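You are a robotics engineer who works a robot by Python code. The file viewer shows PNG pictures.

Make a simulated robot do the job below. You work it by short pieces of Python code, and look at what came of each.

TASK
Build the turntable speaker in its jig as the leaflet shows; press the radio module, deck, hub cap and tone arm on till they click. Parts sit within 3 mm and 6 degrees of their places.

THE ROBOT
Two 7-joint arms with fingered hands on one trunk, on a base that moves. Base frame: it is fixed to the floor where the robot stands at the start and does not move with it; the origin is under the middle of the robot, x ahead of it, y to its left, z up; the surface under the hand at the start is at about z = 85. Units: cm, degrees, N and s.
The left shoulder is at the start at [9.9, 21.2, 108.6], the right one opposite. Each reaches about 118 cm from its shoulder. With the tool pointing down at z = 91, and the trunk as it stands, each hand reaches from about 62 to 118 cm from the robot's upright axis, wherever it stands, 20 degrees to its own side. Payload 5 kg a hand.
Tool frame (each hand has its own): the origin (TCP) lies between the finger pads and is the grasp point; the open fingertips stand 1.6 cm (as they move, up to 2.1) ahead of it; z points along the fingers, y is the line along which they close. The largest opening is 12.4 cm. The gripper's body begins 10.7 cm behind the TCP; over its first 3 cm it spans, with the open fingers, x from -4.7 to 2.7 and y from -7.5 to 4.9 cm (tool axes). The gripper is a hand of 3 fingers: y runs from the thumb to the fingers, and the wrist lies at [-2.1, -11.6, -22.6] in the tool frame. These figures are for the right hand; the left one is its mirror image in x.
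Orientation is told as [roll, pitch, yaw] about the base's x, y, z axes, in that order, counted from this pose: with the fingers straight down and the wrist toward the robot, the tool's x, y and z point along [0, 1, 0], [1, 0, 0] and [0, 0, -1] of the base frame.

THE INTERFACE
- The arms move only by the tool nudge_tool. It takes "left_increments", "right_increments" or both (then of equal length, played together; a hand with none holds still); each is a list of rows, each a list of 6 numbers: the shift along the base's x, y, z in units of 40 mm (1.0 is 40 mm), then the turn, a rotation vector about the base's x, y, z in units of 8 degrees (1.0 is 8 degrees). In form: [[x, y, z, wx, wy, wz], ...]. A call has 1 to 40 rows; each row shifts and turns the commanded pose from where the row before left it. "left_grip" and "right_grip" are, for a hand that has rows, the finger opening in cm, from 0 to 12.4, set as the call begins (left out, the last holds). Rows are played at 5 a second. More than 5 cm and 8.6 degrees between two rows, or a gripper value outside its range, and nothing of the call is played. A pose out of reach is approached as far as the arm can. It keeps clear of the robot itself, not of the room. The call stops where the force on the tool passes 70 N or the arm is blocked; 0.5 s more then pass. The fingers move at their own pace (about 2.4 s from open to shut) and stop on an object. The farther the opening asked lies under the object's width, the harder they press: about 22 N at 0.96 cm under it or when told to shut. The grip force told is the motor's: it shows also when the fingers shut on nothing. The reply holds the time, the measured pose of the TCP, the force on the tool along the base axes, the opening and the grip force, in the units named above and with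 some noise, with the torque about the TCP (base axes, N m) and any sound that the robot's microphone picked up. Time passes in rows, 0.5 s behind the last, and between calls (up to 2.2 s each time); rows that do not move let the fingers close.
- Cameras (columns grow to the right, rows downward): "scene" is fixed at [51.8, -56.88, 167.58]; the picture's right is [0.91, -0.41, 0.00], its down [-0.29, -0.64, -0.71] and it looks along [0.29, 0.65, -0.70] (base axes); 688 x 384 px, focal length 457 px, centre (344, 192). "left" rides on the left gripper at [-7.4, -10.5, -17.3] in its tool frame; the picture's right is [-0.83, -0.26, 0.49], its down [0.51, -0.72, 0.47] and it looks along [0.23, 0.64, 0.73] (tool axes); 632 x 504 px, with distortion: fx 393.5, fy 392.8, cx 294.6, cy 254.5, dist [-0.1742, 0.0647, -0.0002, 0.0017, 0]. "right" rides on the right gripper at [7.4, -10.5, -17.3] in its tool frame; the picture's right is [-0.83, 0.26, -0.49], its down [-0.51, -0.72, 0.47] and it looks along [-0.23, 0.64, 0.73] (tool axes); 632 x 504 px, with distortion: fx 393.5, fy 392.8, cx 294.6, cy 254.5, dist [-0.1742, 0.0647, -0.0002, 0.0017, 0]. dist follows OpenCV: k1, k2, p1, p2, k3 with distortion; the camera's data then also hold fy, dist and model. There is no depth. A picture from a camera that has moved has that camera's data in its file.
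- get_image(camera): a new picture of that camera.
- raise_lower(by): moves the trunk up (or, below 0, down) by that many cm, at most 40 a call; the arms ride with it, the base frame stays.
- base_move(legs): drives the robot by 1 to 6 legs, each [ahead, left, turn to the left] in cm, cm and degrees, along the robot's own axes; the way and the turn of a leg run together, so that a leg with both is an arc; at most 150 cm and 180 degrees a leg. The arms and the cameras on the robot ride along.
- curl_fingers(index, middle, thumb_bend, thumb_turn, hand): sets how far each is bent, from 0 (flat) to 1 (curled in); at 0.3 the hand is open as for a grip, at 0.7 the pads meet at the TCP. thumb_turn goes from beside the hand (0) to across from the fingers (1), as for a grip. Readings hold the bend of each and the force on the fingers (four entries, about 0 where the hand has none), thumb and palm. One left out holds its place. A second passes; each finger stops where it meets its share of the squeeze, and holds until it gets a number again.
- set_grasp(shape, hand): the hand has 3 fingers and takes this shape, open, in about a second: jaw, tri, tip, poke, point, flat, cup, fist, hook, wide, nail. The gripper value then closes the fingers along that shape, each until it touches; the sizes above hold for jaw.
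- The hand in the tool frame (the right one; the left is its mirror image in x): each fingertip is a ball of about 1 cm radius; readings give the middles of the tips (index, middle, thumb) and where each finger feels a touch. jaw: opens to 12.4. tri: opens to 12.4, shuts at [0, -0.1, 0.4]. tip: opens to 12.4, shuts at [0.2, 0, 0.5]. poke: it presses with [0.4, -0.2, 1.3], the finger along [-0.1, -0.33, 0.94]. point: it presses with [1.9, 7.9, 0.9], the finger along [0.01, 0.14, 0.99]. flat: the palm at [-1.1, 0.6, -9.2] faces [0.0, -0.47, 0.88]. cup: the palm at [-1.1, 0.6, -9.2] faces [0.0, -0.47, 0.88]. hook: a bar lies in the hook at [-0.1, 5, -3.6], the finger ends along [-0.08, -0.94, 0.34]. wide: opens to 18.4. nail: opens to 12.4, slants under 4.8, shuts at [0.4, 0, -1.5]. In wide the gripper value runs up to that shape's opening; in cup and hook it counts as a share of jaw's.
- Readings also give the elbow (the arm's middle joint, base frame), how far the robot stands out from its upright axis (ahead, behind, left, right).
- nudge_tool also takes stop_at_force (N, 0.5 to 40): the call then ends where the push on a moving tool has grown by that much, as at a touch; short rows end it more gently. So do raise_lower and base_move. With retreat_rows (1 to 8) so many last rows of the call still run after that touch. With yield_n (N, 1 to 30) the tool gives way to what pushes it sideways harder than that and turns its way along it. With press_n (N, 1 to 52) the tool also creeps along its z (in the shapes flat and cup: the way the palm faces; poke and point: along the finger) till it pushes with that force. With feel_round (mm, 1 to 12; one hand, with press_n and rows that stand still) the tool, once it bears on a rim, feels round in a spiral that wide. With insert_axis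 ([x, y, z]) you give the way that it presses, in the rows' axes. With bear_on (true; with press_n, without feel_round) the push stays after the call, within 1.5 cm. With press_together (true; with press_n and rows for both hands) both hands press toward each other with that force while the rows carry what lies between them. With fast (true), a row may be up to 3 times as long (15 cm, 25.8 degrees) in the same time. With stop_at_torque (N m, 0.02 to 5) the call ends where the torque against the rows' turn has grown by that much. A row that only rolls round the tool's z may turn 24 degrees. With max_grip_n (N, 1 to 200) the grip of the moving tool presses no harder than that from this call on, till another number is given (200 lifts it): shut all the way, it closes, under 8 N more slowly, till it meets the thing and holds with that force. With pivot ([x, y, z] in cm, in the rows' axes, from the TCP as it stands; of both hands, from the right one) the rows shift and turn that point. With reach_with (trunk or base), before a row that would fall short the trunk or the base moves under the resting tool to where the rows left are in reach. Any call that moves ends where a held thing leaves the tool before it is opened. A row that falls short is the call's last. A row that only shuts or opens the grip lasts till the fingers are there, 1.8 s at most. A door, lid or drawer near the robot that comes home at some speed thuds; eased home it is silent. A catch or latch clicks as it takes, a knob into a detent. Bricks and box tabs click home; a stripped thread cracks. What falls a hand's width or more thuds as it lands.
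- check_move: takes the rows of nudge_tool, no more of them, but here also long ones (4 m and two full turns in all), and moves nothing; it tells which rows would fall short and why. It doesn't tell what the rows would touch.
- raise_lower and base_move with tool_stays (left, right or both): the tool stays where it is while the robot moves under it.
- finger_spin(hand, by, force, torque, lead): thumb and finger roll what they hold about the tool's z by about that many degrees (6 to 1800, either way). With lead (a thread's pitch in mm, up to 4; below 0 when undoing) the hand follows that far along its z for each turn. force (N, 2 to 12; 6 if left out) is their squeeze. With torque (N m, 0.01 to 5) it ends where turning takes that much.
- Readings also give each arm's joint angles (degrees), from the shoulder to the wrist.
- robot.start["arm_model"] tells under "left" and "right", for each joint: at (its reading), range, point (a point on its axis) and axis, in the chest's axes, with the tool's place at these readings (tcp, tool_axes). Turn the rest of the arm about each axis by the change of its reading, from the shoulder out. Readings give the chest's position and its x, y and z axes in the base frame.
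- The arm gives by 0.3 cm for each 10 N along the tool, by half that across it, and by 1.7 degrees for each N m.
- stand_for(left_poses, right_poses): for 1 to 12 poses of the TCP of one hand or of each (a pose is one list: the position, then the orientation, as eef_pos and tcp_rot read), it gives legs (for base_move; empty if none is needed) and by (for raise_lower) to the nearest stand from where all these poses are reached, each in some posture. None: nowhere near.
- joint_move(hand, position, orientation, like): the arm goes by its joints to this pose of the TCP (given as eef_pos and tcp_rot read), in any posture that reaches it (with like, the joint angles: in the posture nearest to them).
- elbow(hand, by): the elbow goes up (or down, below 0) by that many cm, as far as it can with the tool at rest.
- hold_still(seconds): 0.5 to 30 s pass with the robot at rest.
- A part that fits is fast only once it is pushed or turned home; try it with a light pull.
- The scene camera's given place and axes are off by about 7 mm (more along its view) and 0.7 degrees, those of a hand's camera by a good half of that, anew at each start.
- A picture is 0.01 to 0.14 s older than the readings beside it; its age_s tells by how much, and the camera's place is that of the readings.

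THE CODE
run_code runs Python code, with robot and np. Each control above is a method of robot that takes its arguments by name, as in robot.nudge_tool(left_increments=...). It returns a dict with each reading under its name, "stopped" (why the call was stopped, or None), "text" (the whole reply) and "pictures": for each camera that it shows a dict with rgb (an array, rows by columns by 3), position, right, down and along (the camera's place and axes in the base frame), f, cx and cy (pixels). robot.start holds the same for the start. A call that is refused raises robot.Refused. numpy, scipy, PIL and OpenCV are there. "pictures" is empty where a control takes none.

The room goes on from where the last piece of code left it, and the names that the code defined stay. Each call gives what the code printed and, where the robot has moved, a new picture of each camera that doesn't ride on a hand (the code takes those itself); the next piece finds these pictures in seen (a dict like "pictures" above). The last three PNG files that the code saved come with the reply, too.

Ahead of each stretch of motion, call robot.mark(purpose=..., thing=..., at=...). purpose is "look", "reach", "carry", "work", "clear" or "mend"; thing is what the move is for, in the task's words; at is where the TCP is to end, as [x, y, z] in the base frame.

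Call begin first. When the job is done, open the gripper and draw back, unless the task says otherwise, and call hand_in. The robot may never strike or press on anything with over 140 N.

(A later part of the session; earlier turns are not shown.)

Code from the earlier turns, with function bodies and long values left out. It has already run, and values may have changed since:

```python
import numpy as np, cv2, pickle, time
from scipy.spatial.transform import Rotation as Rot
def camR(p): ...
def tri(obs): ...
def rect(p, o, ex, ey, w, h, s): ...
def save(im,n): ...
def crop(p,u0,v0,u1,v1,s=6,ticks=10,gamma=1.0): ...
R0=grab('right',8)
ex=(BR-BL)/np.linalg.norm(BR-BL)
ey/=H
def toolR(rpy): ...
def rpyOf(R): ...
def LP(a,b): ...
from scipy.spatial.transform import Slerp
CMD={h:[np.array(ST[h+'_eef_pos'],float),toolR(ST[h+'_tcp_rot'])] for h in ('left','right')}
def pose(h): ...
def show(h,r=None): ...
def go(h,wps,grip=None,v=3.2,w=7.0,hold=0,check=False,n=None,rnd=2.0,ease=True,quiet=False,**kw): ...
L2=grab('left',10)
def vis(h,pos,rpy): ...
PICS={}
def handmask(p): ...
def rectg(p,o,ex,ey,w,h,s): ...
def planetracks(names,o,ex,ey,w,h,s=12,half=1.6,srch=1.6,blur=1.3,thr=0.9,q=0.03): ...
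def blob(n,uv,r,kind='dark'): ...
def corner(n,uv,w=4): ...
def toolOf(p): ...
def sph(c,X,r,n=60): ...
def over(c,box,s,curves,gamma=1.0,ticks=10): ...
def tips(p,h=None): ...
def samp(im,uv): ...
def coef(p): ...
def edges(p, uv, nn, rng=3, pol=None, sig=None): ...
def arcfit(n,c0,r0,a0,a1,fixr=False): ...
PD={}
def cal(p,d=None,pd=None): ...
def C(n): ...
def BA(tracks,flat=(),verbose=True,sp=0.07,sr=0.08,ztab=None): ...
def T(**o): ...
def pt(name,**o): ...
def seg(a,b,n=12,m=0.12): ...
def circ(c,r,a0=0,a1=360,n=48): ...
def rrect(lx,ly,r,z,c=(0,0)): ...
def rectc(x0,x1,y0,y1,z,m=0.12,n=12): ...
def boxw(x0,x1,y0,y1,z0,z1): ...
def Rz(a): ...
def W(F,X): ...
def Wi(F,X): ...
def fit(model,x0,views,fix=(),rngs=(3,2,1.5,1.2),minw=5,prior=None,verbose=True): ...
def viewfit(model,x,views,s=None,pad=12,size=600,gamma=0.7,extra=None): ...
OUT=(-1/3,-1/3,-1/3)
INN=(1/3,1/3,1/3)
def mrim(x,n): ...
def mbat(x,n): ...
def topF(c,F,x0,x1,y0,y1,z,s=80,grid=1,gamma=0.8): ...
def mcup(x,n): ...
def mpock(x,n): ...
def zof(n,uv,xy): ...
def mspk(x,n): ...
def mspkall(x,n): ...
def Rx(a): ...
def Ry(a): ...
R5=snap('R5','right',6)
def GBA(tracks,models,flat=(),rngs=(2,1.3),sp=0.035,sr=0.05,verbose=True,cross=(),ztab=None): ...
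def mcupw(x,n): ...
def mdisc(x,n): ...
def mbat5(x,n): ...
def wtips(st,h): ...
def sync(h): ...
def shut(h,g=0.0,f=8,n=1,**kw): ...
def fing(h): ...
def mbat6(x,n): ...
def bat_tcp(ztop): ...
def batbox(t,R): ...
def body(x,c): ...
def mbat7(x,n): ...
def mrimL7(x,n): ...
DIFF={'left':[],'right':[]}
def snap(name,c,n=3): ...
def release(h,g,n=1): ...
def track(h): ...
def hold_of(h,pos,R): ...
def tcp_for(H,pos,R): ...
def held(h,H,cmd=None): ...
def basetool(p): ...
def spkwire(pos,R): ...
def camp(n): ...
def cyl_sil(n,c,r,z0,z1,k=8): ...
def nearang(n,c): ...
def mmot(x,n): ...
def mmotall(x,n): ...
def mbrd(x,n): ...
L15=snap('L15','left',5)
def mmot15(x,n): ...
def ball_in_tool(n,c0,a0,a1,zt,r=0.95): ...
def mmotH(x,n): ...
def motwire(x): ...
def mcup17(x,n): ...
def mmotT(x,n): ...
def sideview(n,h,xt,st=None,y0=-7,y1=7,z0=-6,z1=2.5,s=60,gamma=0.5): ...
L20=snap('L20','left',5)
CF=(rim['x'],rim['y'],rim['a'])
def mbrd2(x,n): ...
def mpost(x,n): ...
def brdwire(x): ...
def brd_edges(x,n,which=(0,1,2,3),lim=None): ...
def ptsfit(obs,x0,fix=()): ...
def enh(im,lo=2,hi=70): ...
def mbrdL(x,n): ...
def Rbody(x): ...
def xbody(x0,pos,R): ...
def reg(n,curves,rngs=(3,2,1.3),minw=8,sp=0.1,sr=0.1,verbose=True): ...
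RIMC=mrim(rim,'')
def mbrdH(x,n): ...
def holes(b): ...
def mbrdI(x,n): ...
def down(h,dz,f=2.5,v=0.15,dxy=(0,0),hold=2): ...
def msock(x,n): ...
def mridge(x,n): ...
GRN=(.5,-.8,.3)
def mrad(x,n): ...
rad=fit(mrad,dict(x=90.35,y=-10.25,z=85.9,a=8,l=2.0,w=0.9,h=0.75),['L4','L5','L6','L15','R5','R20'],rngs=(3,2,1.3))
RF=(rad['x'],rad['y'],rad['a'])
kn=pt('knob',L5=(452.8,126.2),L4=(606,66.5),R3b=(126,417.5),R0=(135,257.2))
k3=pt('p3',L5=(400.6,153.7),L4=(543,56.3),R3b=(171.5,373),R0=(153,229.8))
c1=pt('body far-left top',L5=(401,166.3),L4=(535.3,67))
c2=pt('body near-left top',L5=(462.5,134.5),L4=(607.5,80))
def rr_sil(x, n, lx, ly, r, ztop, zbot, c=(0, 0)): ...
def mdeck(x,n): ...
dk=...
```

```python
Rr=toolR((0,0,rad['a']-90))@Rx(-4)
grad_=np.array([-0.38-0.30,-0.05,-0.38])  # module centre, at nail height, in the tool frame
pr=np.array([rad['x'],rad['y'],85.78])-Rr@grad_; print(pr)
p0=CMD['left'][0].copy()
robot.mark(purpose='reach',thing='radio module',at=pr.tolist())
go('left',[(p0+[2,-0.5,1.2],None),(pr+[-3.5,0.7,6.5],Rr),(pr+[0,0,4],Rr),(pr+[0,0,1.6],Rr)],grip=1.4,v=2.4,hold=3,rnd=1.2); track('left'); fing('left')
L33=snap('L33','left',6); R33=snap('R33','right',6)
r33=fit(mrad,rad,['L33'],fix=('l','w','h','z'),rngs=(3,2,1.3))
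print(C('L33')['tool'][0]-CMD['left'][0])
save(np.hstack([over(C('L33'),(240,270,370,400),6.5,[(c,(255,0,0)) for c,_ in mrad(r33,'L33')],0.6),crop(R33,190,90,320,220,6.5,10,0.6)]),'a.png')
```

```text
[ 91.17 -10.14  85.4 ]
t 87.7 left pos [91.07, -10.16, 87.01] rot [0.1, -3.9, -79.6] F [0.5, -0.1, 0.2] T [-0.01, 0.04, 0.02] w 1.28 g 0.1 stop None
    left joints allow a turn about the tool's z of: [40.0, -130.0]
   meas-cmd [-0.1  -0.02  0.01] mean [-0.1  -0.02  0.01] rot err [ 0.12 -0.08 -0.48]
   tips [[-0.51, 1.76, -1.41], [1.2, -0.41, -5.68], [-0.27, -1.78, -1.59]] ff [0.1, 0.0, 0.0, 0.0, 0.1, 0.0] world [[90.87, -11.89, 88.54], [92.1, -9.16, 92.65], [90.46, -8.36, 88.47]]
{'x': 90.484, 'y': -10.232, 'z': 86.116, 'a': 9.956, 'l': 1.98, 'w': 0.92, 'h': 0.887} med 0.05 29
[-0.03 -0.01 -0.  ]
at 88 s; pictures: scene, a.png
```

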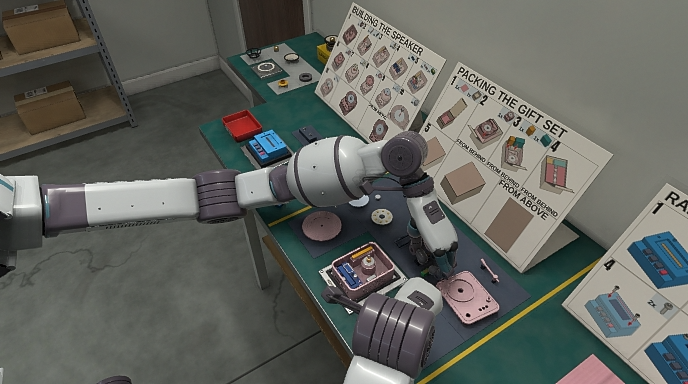

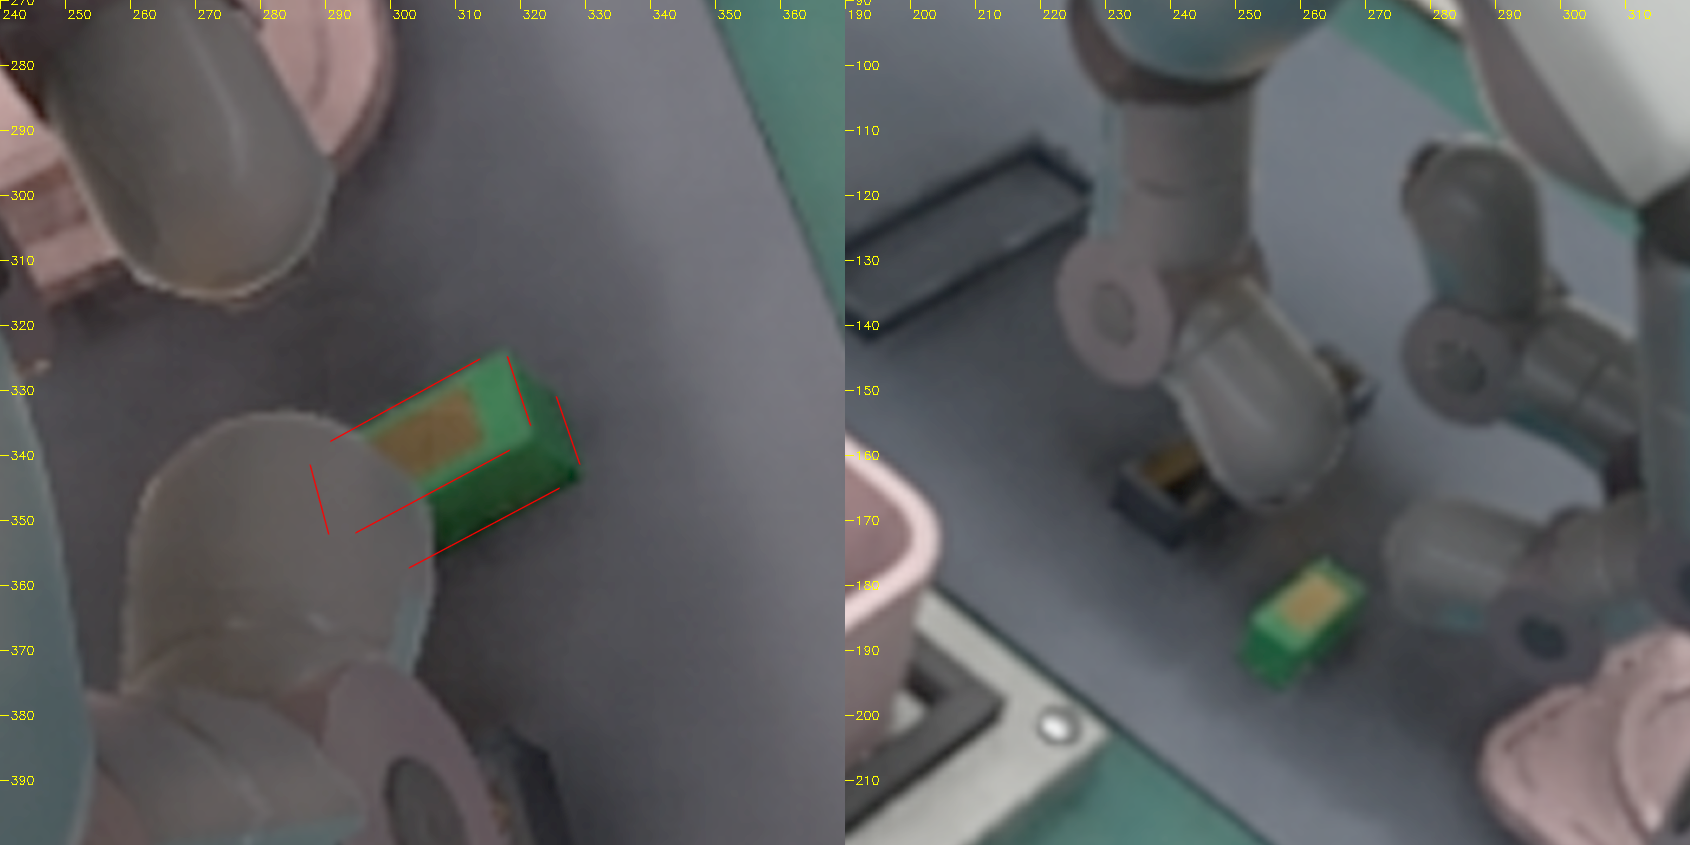

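```python
CMD['left'][1]=pose('left')[1]; CMD['left'][0]=CMD['left'][0]+[-0.04,0,0]; DIFF['left']=[]
Rr=toolR((0,0,10.5-90))@Rx(-4)
pr=np.array([90.485,-10.215,85.78])-Rr@grad_
robot.mark(purpose='reach',thing='radio module',at=pr.tolist())
go('left',[(pr,Rr)],grip=0.9,v=0.45,stop_at_force=2.5); track('left'); fing('left')
shut('left',0,7,n=1)
L34=snap('L34','left',6); R34=snap('R34','right',6)
def radwire(x): return [body(x,c) for c in boxw(-1,1,-.46,.46,-.95,0)]
wv=[(c,(255,0,0)) for c in radwire(rad)]
save(np.hstack([over(C('L34'),(255,285,345,375),9,wv,0.6),over(C('R34'),(215,135,305,225),9,wv,0.6)]),'a.png')
```

```text
t 89.2 left pos [91.29, -10.12, 85.39] rot [0.0, -3.9, -79.6] F [0.0, -1.3, 0.3] T [-0.05, -0.03, -0.04] w 1.0 g 0.1 stop None
    left joints allow a turn about the tool's z of: [40.0, -130.0]
   meas-cmd [ 0.12  0.05 -0.01] mean [ 0.12  0.05 -0.01] rot err [ 0.1   0.02 -0.1 ]
   tips [[-0.51, 1.36, -1.53], [1.21, -0.37, -5.72], [-0.3, -1.6, -1.71]] ff [0.1, 0.1, 0.1, 0.0, 0.1, 0.0] world [[91.01, -11.44, 87.01], [92.34, -9.16, 91.07], [90.69, -8.49, 86.99]]
t 90.6 left pos [91.28, -10.13, 85.39] rot [0.1, -3.9, -79.6] F [-0.3, 0.3, 0.0] T [-0.01, 0.0, 0.05] w 0.38 g 6.8 stop None
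    left joints allow a turn about the tool's z of: [40.0, -130.0]
   tips [[-0.56, 1.12, -1.39], [1.24, -0.53, -6.39], [-0.29, -1.3, -1.73]] ff [4.9, 0.0, 0.0, 0.0, 4.9, 0.1] world [[90.91, -11.24, 86.85], [92.31, -8.96, 91.73], [90.74, -8.79, 87.03]]
at 91 s; pictures: scene, a.png
```

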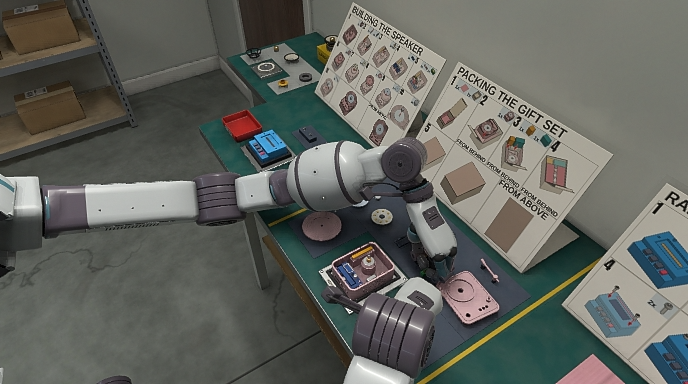

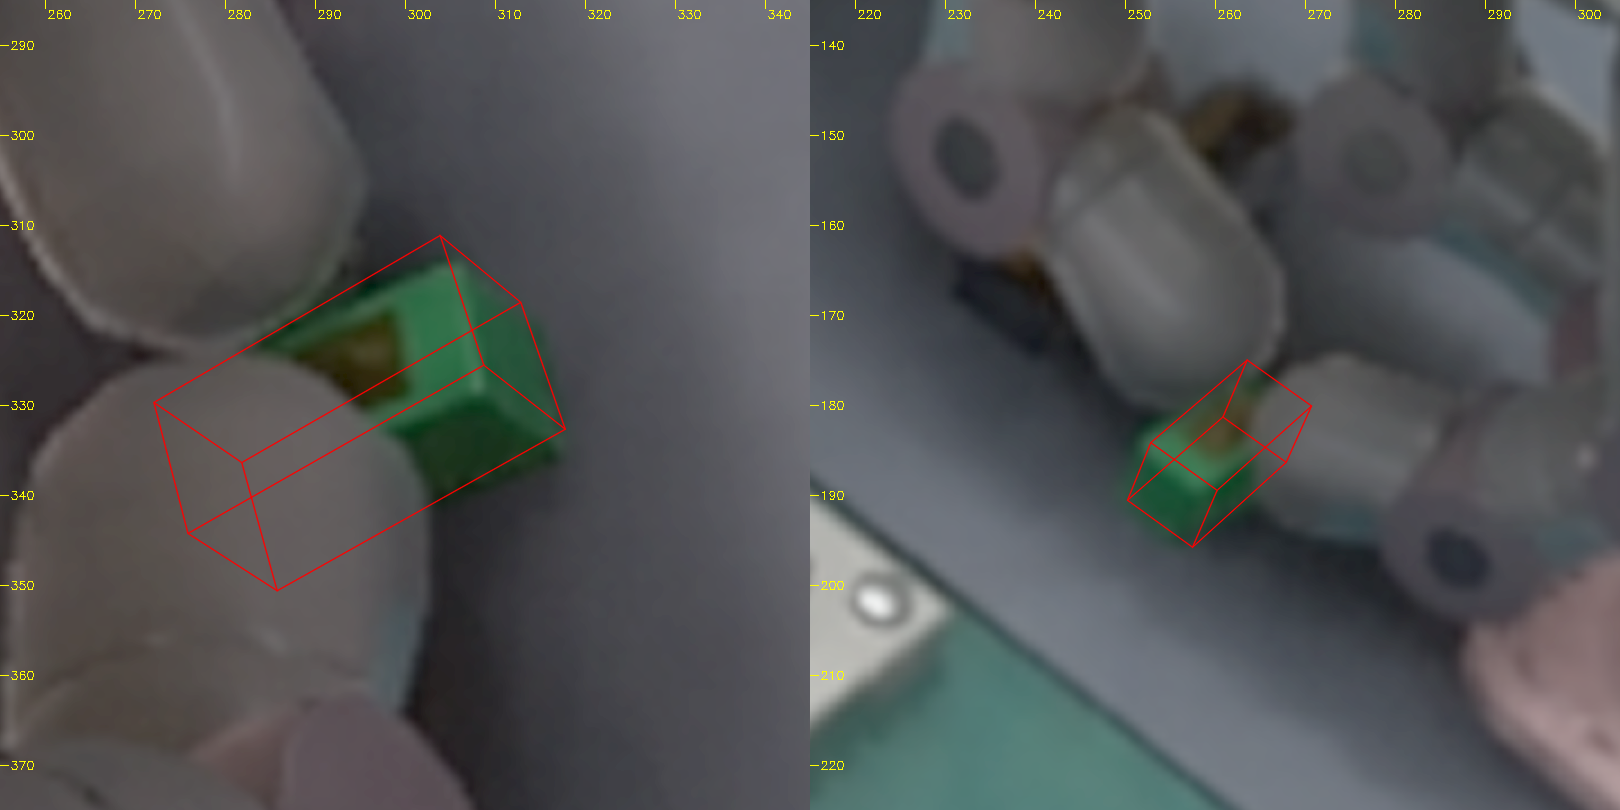

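```python
def toolcam(n,h):
    c=dict(C(n)); st=PICS[n]['st']; t=np.array(st[h+'_eef_pos']); R=toolR(st[h+'_tcp_rot'])
    if c['name']==h: t,R=c['tool']
    Rc=camR(c)@R; c['position']=R.T@(c['position']-t); c['right'],c['down'],c['along']=Rc; return c
def Ttool(h,**o):
    X,e=tri([(toolcam(n,h),uv) for n,uv in o.items()]); return X,np.abs(e).max()
save(np.hstack([crop(R34,215,110,335,230,7,10,0.5),crop(L34,195,190,315,310,7,10,0.4)]),'a.png')
print('DIP',Ttool('left',R16=(111.7,77.5),R34=(287,197),R22=(208.2,44.8),R26=(190.5,46.5)))
print('PIP',Ttool('left',R16=(136.5,60),R26=(201.3,34.3)))
print('thumb IP',Ttool('left',R16=(34.5,66.7),R34=(232.5,152.3),L34=(302,385)))
save(crop(L34,150,130,350,430,4.5,10,0.45),'b.png')
```

```text
DIP (array([-1.48,  3.18, -1.62]), np.float64(1.4))
PIP (array([-1.65,  5.03, -4.16]), np.float64(0.2))
thumb IP (array([-1.1 , -3.89, -2.36]), np.float64(1.4))
at 91 s; pictures: a.png, b.png
```

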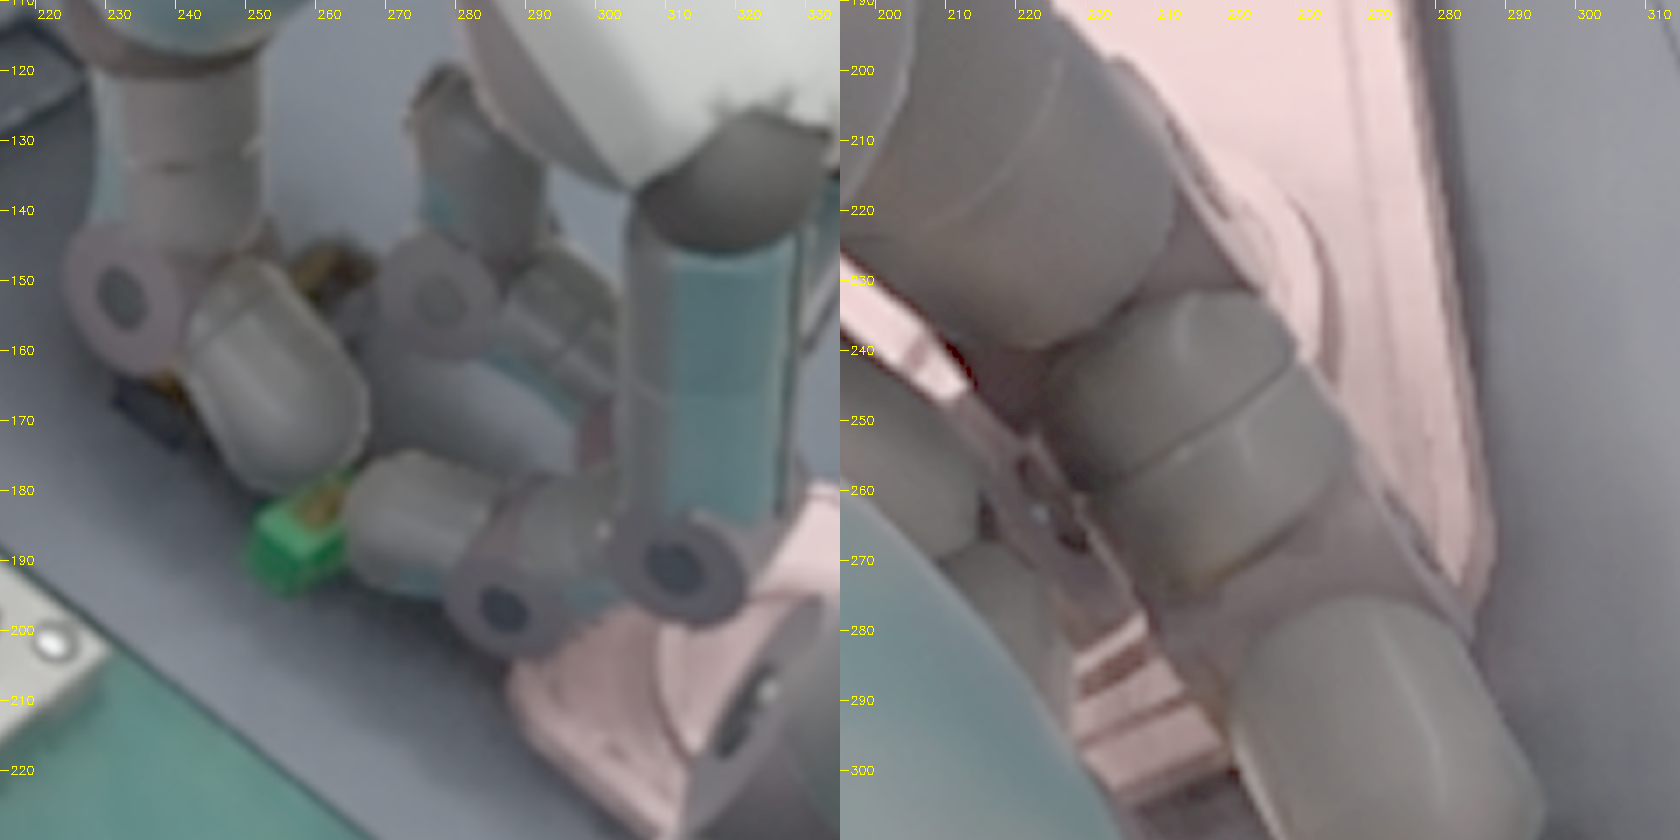

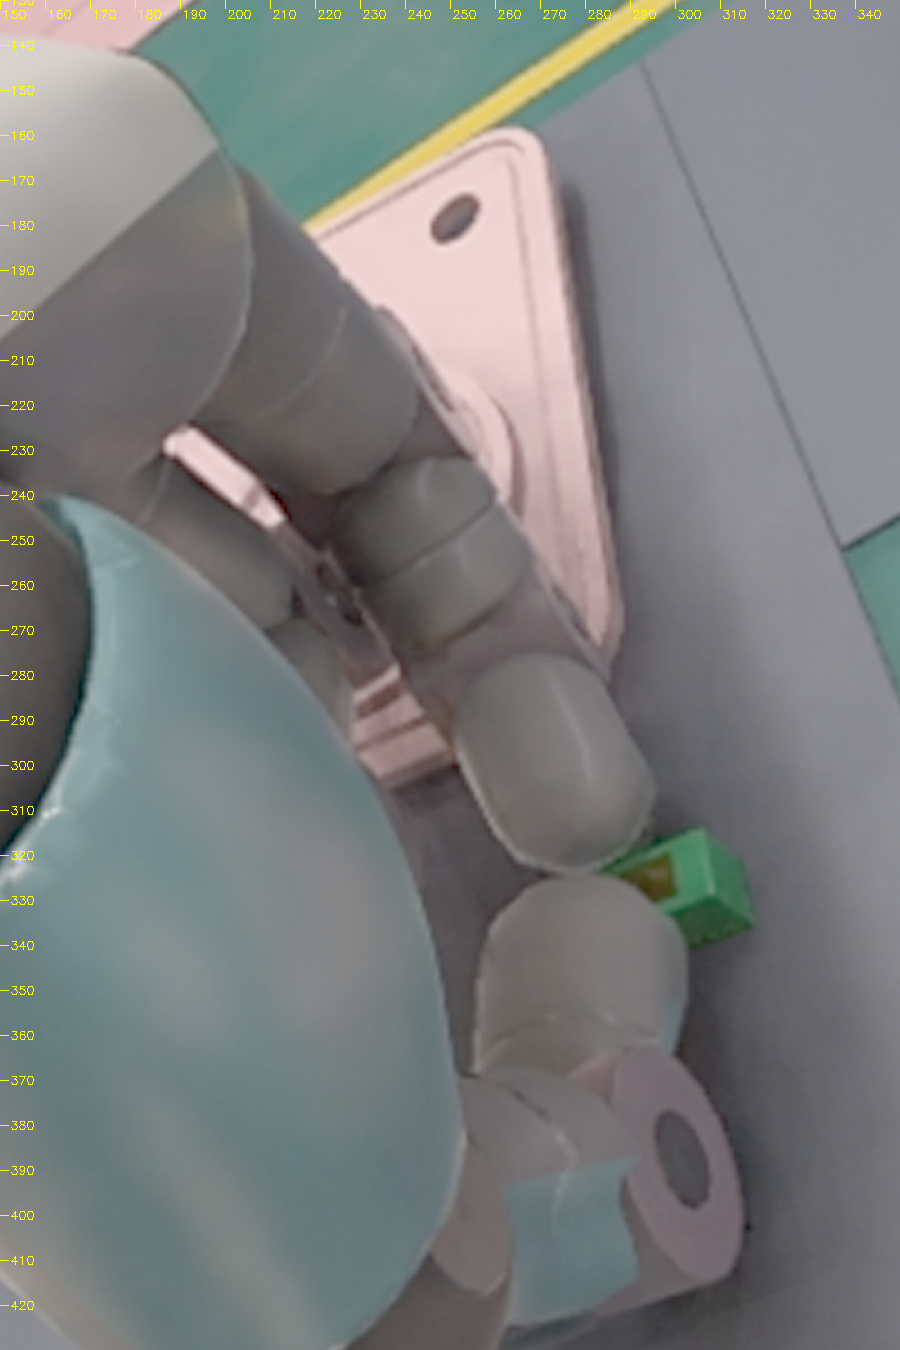

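```python
def mradH(x,n):
    l,w,h=0.99,0.45,0.93
    if n[0]=='L': o=[(seg((-l,-w,0),(-0.1,-w,0),7),None),(seg((-l,-w,0),(-l,w,0),7),None),(seg((-l,w,0),(-0.3,w,0),6),None),(seg((-l,w,-h),(-0.2,w,-h),6),GRN),(seg((-l,-w,-h),(-l,w,-h),7),None),(seg((-l,w,0),(-l,w,-h),6),None),(seg((-l,-w,0),(-l,-w,-h),6),None)]
    else: o=[(seg((-l,-w,0),(-l,w,0),7),None),(seg((-l,-w,-h),(-l,w,-h),7),None),(seg((-l,w,0),(-l,w,-h),6),None),(seg((-l,w,0),(-0.3,w,0),5),None),(seg((-l,-w,0),(-0.3,-w,0),5),None),(seg((-l,-w,-h),(-0.3,-w,-h),5),None)]
    return [(body(x,c),None) for c,p in o]
r34=fit(mradH,dict(x=90.49,y=-10.1,z=86.1,a=7,rx=0,ry=0),['L34','R34'],rngs=(3,2,1.3),minw=3,prior=dict(rx=4,ry=4,a=8,z=0.1))
save(viewfit(mradH,r34,['L34','R34'],size=600,gamma=0.55),'b.png')
t_,R_=C('L34')['tool']; Hr=(R_.T@(np.array([r34['x'],r34['y'],r34['z']])-t_),R_.T@Rbody(r34)); print(Hr[0])
SC=[-2.65,1.53]
Rsock=Rz(CF[2])@Ry(-2.5)@Rx(-2)@Rz(90)
pA,RA=tcp_for(Hr,W(CF,[*SC,90.6]),Rsock); print(pA,rpyOf(RA))
p0=CMD['left'][0].copy(); R0c=CMD['left'][1]
def mixR(A,B,s): return Slerp([0,1],Rot.from_matrix([A,B]))(s).as_matrix()
wps=[(p0+[0,0,2.5],None),(p0+[-3,1.5,7.2],mixR(R0c,RA,0.15)),(pA+[1,1.5,2.8],mixR(R0c,RA,0.9)),(pA+[0,0.5,1.6],RA),(pA,RA)]
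go('left',wps,check=True)
```

```text
{'x': 90.48, 'y': -10.211, 'z': 86.023, 'a': 2.924, 'rx': 2.558, 'ry': 0.256} med 0.18 85
[-0.73 -0.04 -0.62]
[75.04 -3.53 89.97] [-2.31 -8.68 16.31]
every row is in reach
left fingertips at the last pose, as now bent (base frame): [[76.1, -3.8, 91.5], [73.2, -2.4, 96.1], [73.7, -4.2, 91.4]]
at 91 s; pictures: scene, b.png
```

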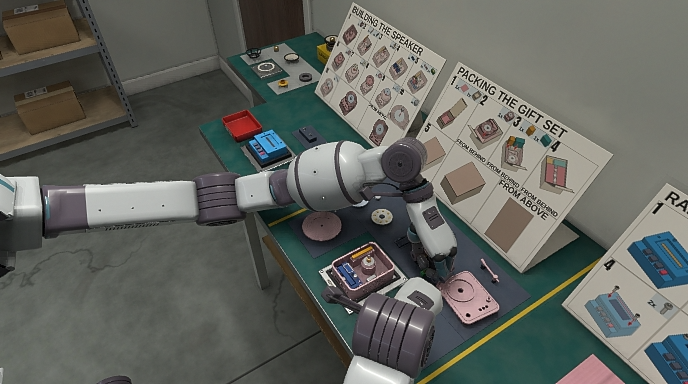

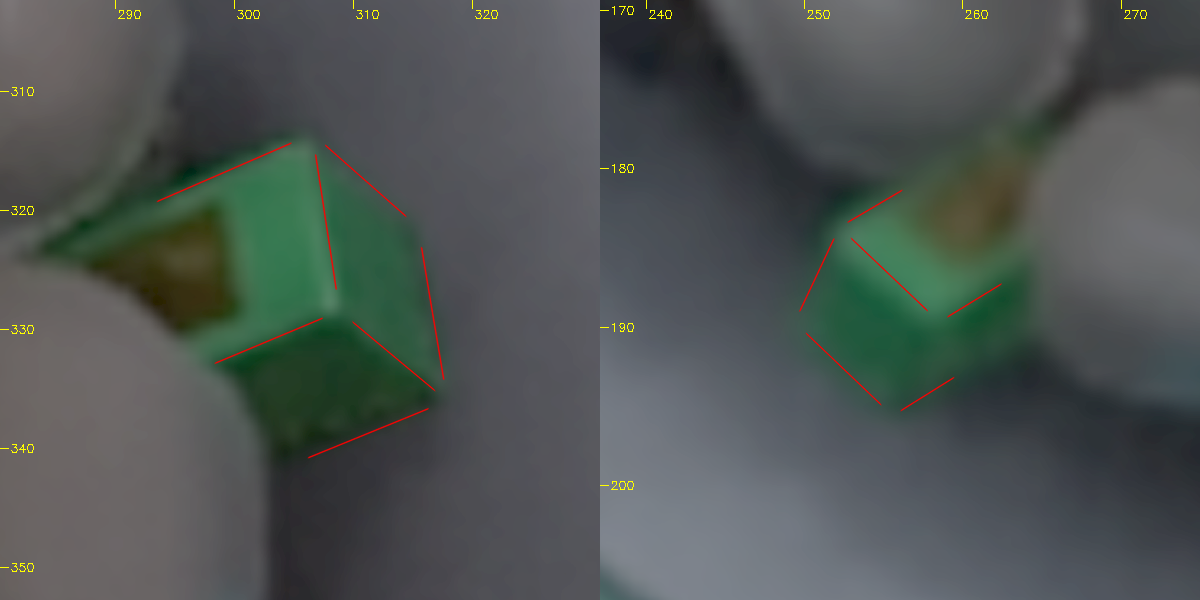

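```python
Rsock=Rz(CF[2]+90)
pA,RA=tcp_for(Hr,W(CF,[*SC,90.0]),Rsock); print(pA,rpyOf(RA))
wps=[(p0+[0,0,2.5],None),(p0+[-3,1.8,7.2],mixR(R0c,RA,0.15)),(pA+[1,1.5,3.4],mixR(R0c,RA,0.9)),(pA+[0,0.4,2.0],RA),(pA,RA)]
robot.mark(purpose='carry',thing='radio module',at=(pA-[0,0,0.8]).tolist())
go('left',wps,v=1.8,w=6,hold=3,rnd=1.0); track('left'); fing('left')
L35=snap('L35','left',6); R35=snap('R35','right',6)
reg('L35',RIMC,minw=5); PD['R35']=PD['R32'].copy(); reg('R35',RIMC,minw=5)
r35=fit(mradH,xbody(r34,*held('left',Hr)),['L35','R35'],rngs=(3,2,1.3),minw=3,prior=dict(rx=4,ry=4,a=8,z=0.1))
sock=[W(CF,c) for c in rectc(-3.17,-2.12,0.41,2.66,88.5,0,2)]
save(viewfit(mradH,r35,['L35','R35'],size=850,gamma=0.55,pad=32,extra=sock),'a.png')
print(Wi(CF,body(r35,[[0,0,-0.93],[-1,0,-.93],[1,0,-.93]])),r35['a']-CF[2])
```

```text
[75.01 -3.51 89.39] [ 0.02 -6.47 16.04]
t 95.7 left pos [75.06, -3.44, 89.19] rot [0.0, -6.5, 15.9] F [1.2, 0.1, -0.5] T [-0.01, 0.02, 0.01] w 0.33 g 6.6 stop None
    left joints allow a turn about the tool's z of: [250.0, -80.0]
   meas-cmd [ 0.05  0.07 -0.2 ] mean [ 0.09  0.06 -0.11] rot err [-0.01 -0.04 -0.14]
   tips [[-0.56, 1.12, -1.39], [1.21, -0.25, -7.12], [-0.29, -1.3, -1.73]] ff [5.3, 0.0, 0.1, 0.0, 5.4, 0.0] world [[76.13, -3.72, 90.7], [73.71, -2.57, 96.24], [73.71, -4.13, 90.76]]
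reg L35 [ 0.04 -0.07 -0.03 -0.02 -0.01  0.06] n 134 med 0.11 tool-cmd [ 0.06 -0.05 -0.1 ]
reg R35 [ 0.13  0.01  0.05  0.03 -0.02  0.  ] n 135 med 0.14 tool-cmd [0.12 0.02 0.04]
{'x': 75.05, 'y': -4.42, 'z': 90.057, 'a': 104.574, 'rx': -2.88, 'ry': 3.0} med 0.17 80
[[-2.68  1.32 89.13]
 [-2.57  0.32 89.18]
 [-2.78  2.31 89.08]] 96.00894397014248
at 96 s; pictures: scene, a.png
```

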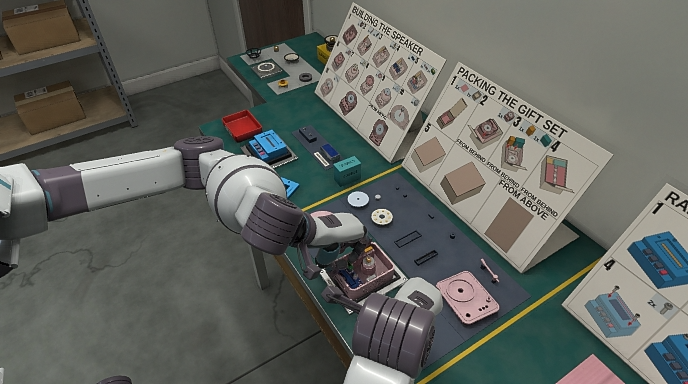

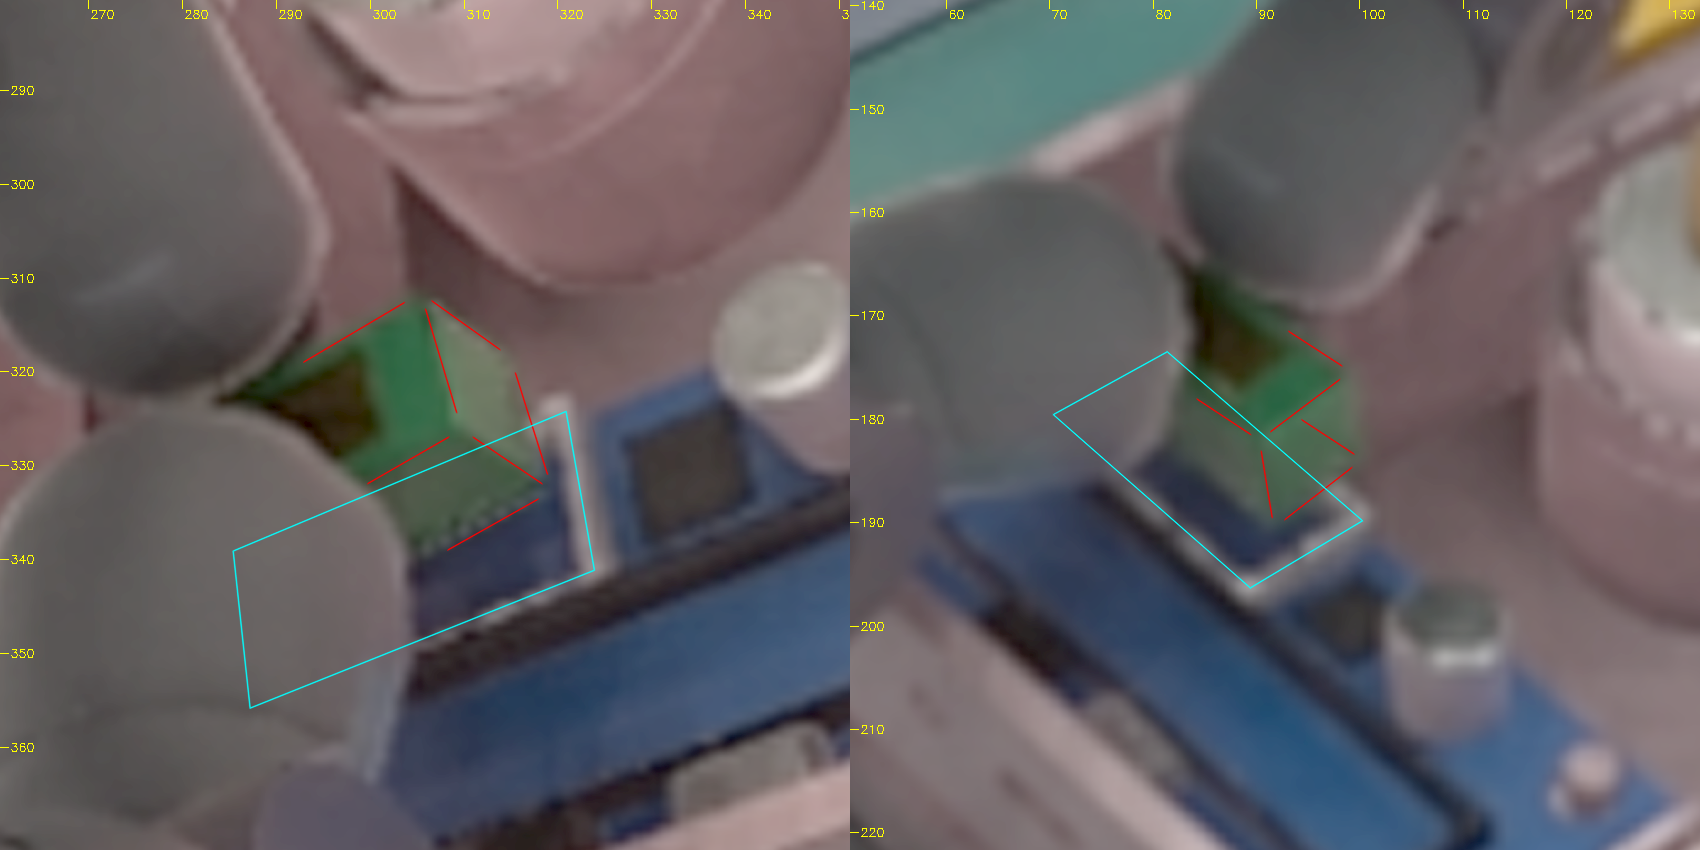

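```python
save(np.hstack([crop(L35,280,305,332,350,17,5,0.6),crop(R35,68,158,120,203,17,5,0.6)]),'a.png')
save(np.hstack([crop(L34,280,305,332,350,17,5,0.6),crop(L33,285,315,337,360,17,5,0.6)]),'b.png')
```

```text
at 96 s; pictures: a.png, b.png
```

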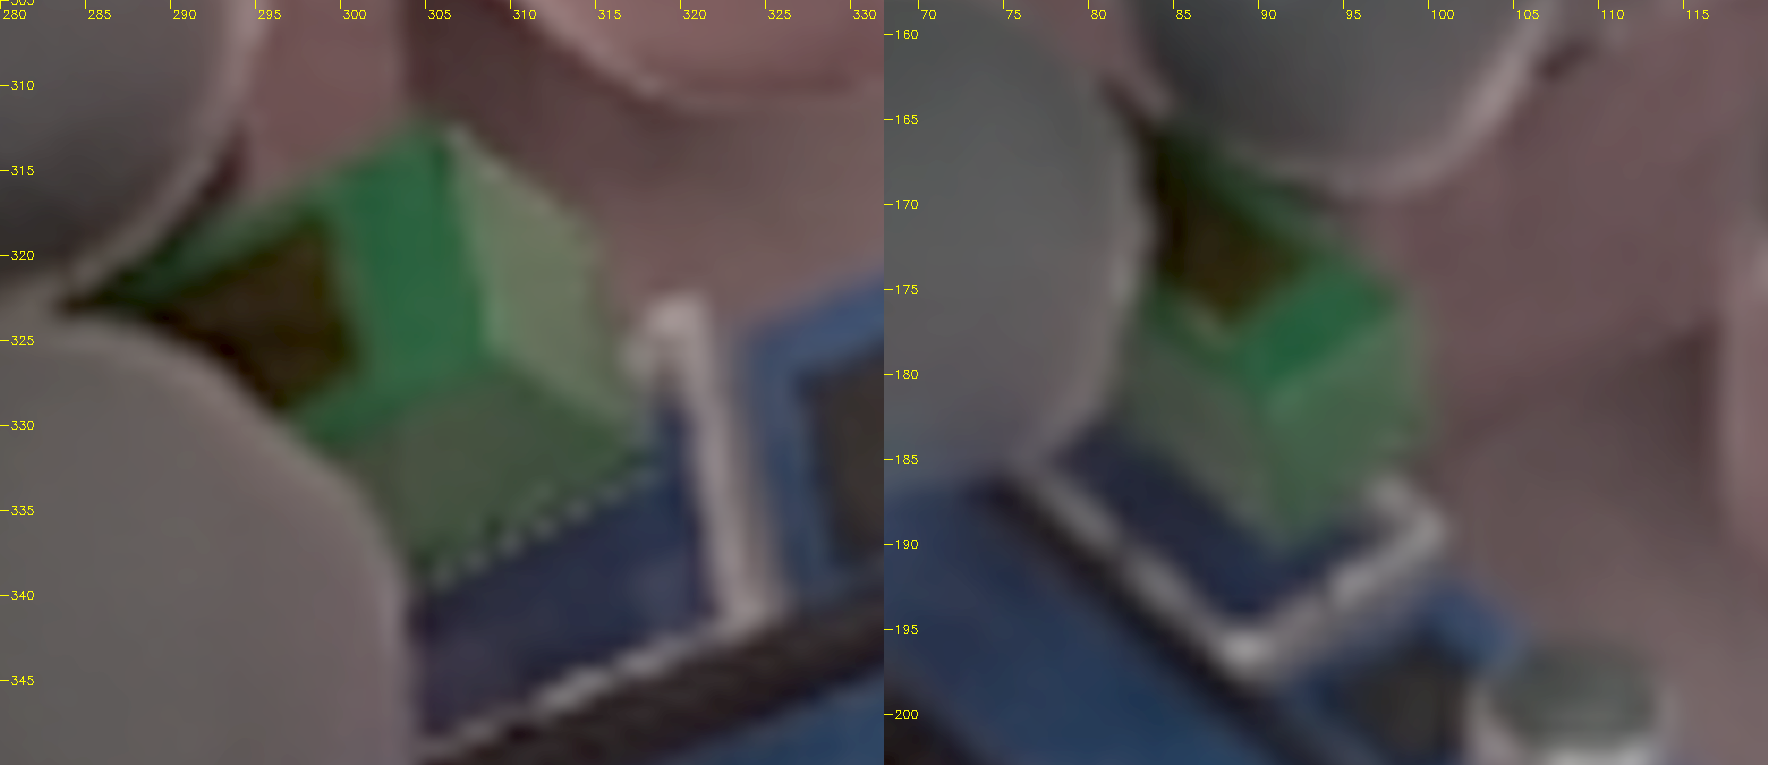

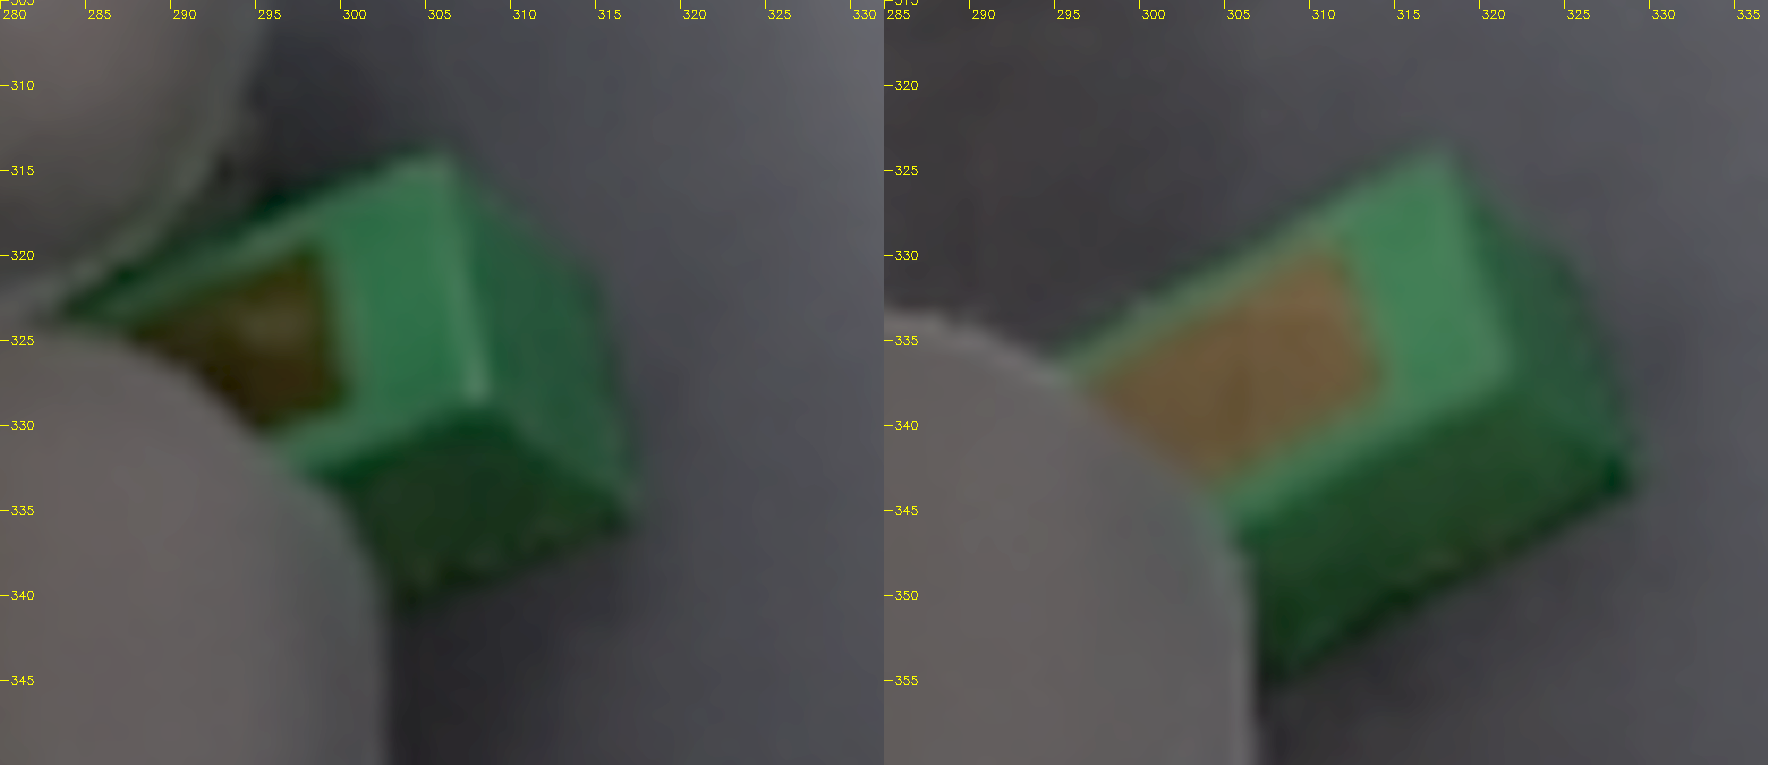

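```python
for k,o in dict(sFR=dict(L35=(319.9,323.4),R35=(100,189)),sNR=dict(L35=(323.5,341),R35=(89.2,196.2)),
  tF=dict(L35=(305.6,311.6),R35=(98.8,174.9)),tN=dict(L35=(308.7,325.8),R35=(90.6,181.6)),bN=dict(L35=(318.8,332.3),R35=(91.7,190.6)),bF=dict(L35=(315,318),R35=(100,183.7)),gN=dict(L35=(301.4,327.3),R35=(88.3,177.8)),gF=dict(L35=(299.2,317.3),R35=(93.7,173.3))).items():
    X_,e=T(**o); print(k,Wi(CF,X_),e)
l,w,h=0.99,0.45,0.92
r35p=ptsfit([('L35',(-l,-w,0),(305.6,311.6)),('L35',(-l,w,0),(308.7,325.8)),('L35',(-l,w,-h),(318.8,332.3)),('L35',(-l,-w,-h),(315,318)),('L35',(-.6,.28,0.02),(301.4,327.3)),('L35',(-.6,-.28,0.02),(299.2,317.3)),
 ('R35',(-l,-w,0),(98.8,174.9)),('R35',(-l,w,0),(90.6,181.6)),('R35',(-l,w,-h),(91.7,190.6)),('R35',(-l,-w,-h),(100,183.7)),('R35',(-.6,.28,0.02),(88.3,177.8)),('R35',(-.6,-.28,0.02),(93.7,173.3))],r35)
def mradH2(x,n):
    l,w,h=0.99,0.45,0.92
    G=(.6,-.7,.1); 
    if n[0]=='L': o=[(seg((-l,-w,0),(-0.05,-w,0),10),None),(seg((-l,-w,0),(-l,w,0),7),None),(seg((-l,w,0),(-0.3,w,0),6),None),(seg((-l,w,-h),(0.0,w,-h),10),None),(seg((-l,-w,-h),(-l,w,-h),7),None),(seg((-l,w,0),(-l,w,-h),6),None),(seg((-l,-w,0),(-l,-w,-h),6),None),(seg((-.6,-.28,0.02),(0.1,-.28,0.02),8),None)]
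    else: o=[(seg((-l,-w,0),(-l,w,0),7),None),(seg((-l,-w,-h),(-l,w,-h),7),None),(seg((-l,-w,0),(-l,-w,-h),6),None),(seg((-l,w,0),(0.3,w,0),8),None),(seg((-l,-w,0),(-0.3,-w,0),5),None),(seg((-l,w,-h),(0.5,w,-h),12),None)]
    return [(body(x,c),None) for c,p in o]
r35=fit(mradH2,r35p,['L35','R35'],rngs=(1.5,1.2),minw=3,prior=dict(rx=4,ry=4,a=8,z=0.1))
print(Wi(CF,body(r35,[[0,0,-0.92],[-1,0,-.92],[1,0,-.92]])),r35['a']-CF[2])
save(viewfit(mradH2,r35,['L35','R35'],size=850,gamma=0.55,pad=15,extra=sock),'a.png')
```

```text
sFR [-2.15  0.4  88.63] 0.1
sNR [-3.17  0.42 88.51] 0.1
tF [-2.25  0.37 90.23] 0.3
tN [-2.96  0.43 89.97] 0.1
bN [-2.98  0.33 89.1 ] 0.3
bF [-2.2   0.32 89.32] 0.0
gN [-2.81  0.88 89.9 ] 0.0
gF [-2.36  0.81 90.15] 0.1
{'x': 75.1, 'y': -4.37, 'z': 90.01, 'a': 103.41, 'rx': -2.13, 'ry': 4.39} [-0.6 -0.2  0.2  0.2  0.2  0.2 -0.1  0.2  0.2 -0.6  0.1  0.3  0.4  0.2 -0.4 -0.1 -0.  -0.4  0.4  0.1 -0.2 -0.2 -0.   0.4]
{'x': 75.078, 'y': -4.405, 'z': 90.044, 'a': 103.671, 'rx': -2.81, 'ry': 2.42} med 0.17 99
[[-2.65  1.34 89.13]
 [-2.56  0.34 89.17]
 [-2.74  2.33 89.08]] 95.10645224342198
at 96 s; pictures: a.png
```

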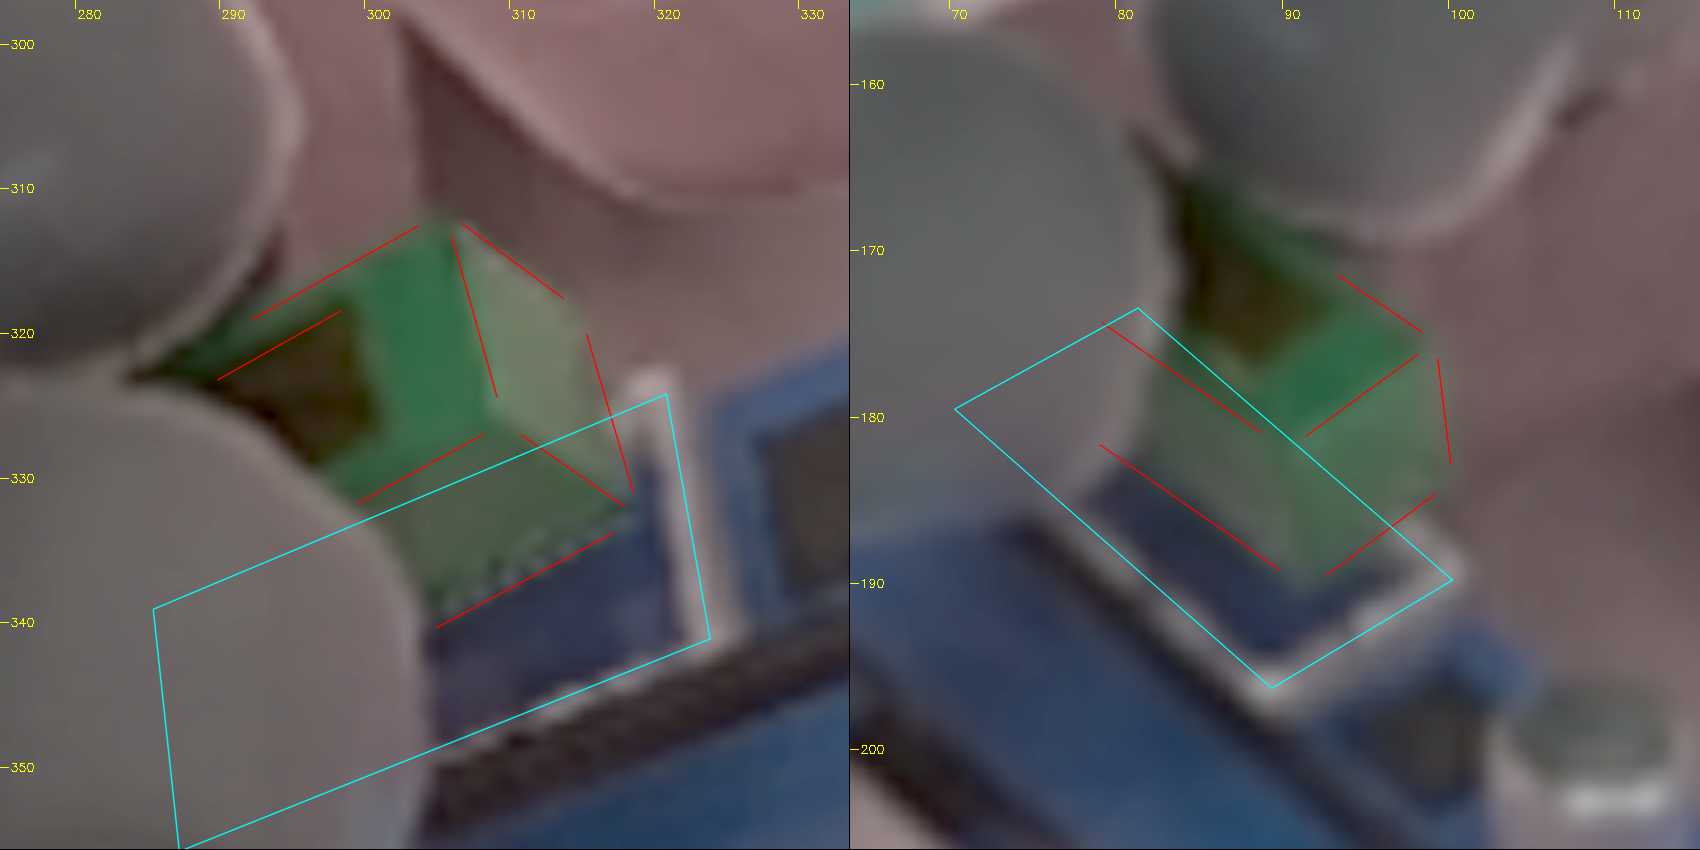

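```python
CMD['left'][0]=CMD['left'][0]+[0.06,-0.03,-0.09]; DIFF['left']=[]
t_,R_=C('L35')['tool']; bot=body(r35,[0,0,-0.92])
Hr=(R_.T@(bot-t_),R_.T@Rbody(r35))
Rsock=Rz(CF[2]+90)@Rx(-1.5)@Ry(1.2)
pB,RB_=tcp_for(Hr,W(CF,[-2.655,1.535,88.62]),Rsock); print(pB-CMD['left'][0],rpyOf(RB_))
robot.mark(purpose='carry',thing='radio module',at=(pB-[0,0,0.4]).tolist())
go('left',[(pB+[0,0,0.3],RB_),(pB,RB_)],v=0.15,w=1.5,stop_at_force=2.5,hold=3,rnd=0.05); track('left'); fing('left')
L36=snap('L36','left',6); R36=snap('R36','right',6)
reg('L36',RIMC,minw=5); PD['R36']=PD['R35'].copy()
q,Rq=held('left',Hr); r36=fit(mradH2,xbody(r35,q+Rq@[0,0,0.92],Rq),['L36','R36'],rngs=(2,1.5,1.2),minw=3,prior=dict(rx=2,ry=2,a=8,z=0.05))
print(Wi(CF,body(r36,[[0,0,-0.92],[-1,0,-.92],[1,0,-.92]])),r36['a']-CF[2])
save(viewfit(mradH2,r36,['L36','R36'],size=850,gamma=0.55,pad=15,extra=sock),'a.png')
```

```text
[ 0.04  0.18 -0.5 ] [ 1.26 -5.25 10.77]
t 98.1 left pos [75.02, -3.35, 88.8] rot [1.0, -5.3, 10.9] F [-0.4, -0.1, 0.3] T [0.0, 0.0, -0.02] w 0.33 g 6.2 stop None
    left joints allow a turn about the tool's z of: [250.0, -90.0]
   meas-cmd [-0.09  0.02 -0.  ] mean [-0.09  0.02 -0.  ] rot err [-0.24 -0.1   0.1 ]
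   tips [[-0.56, 1.12, -1.39], [1.21, -0.25, -7.12], [-0.29, -1.3, -1.73]] ff [5.4, 0.1, 0.0, 0.1, 5.5, 0.0] world [[76.1, -3.74, 90.28], [73.92, -2.46, 95.89], [73.65, -3.94, 90.4]]
reg L36 [-0.02 -0.14  0.03 -0.   -0.02 -0.04] n 132 med 0.11 tool-cmd [-0.05 -0.13  0.03]
{'x': 75.011, 'y': -4.371, 'z': 89.556, 'a': 96.783, 'rx': -0.803, 'ry': 5.888} med 0.2 80
[[-2.75  1.32 88.64]
 [-2.78  0.33 88.74]
 [-2.72  2.31 88.54]] 88.21769721568303
at 98 s; pictures: scene, a.png
```

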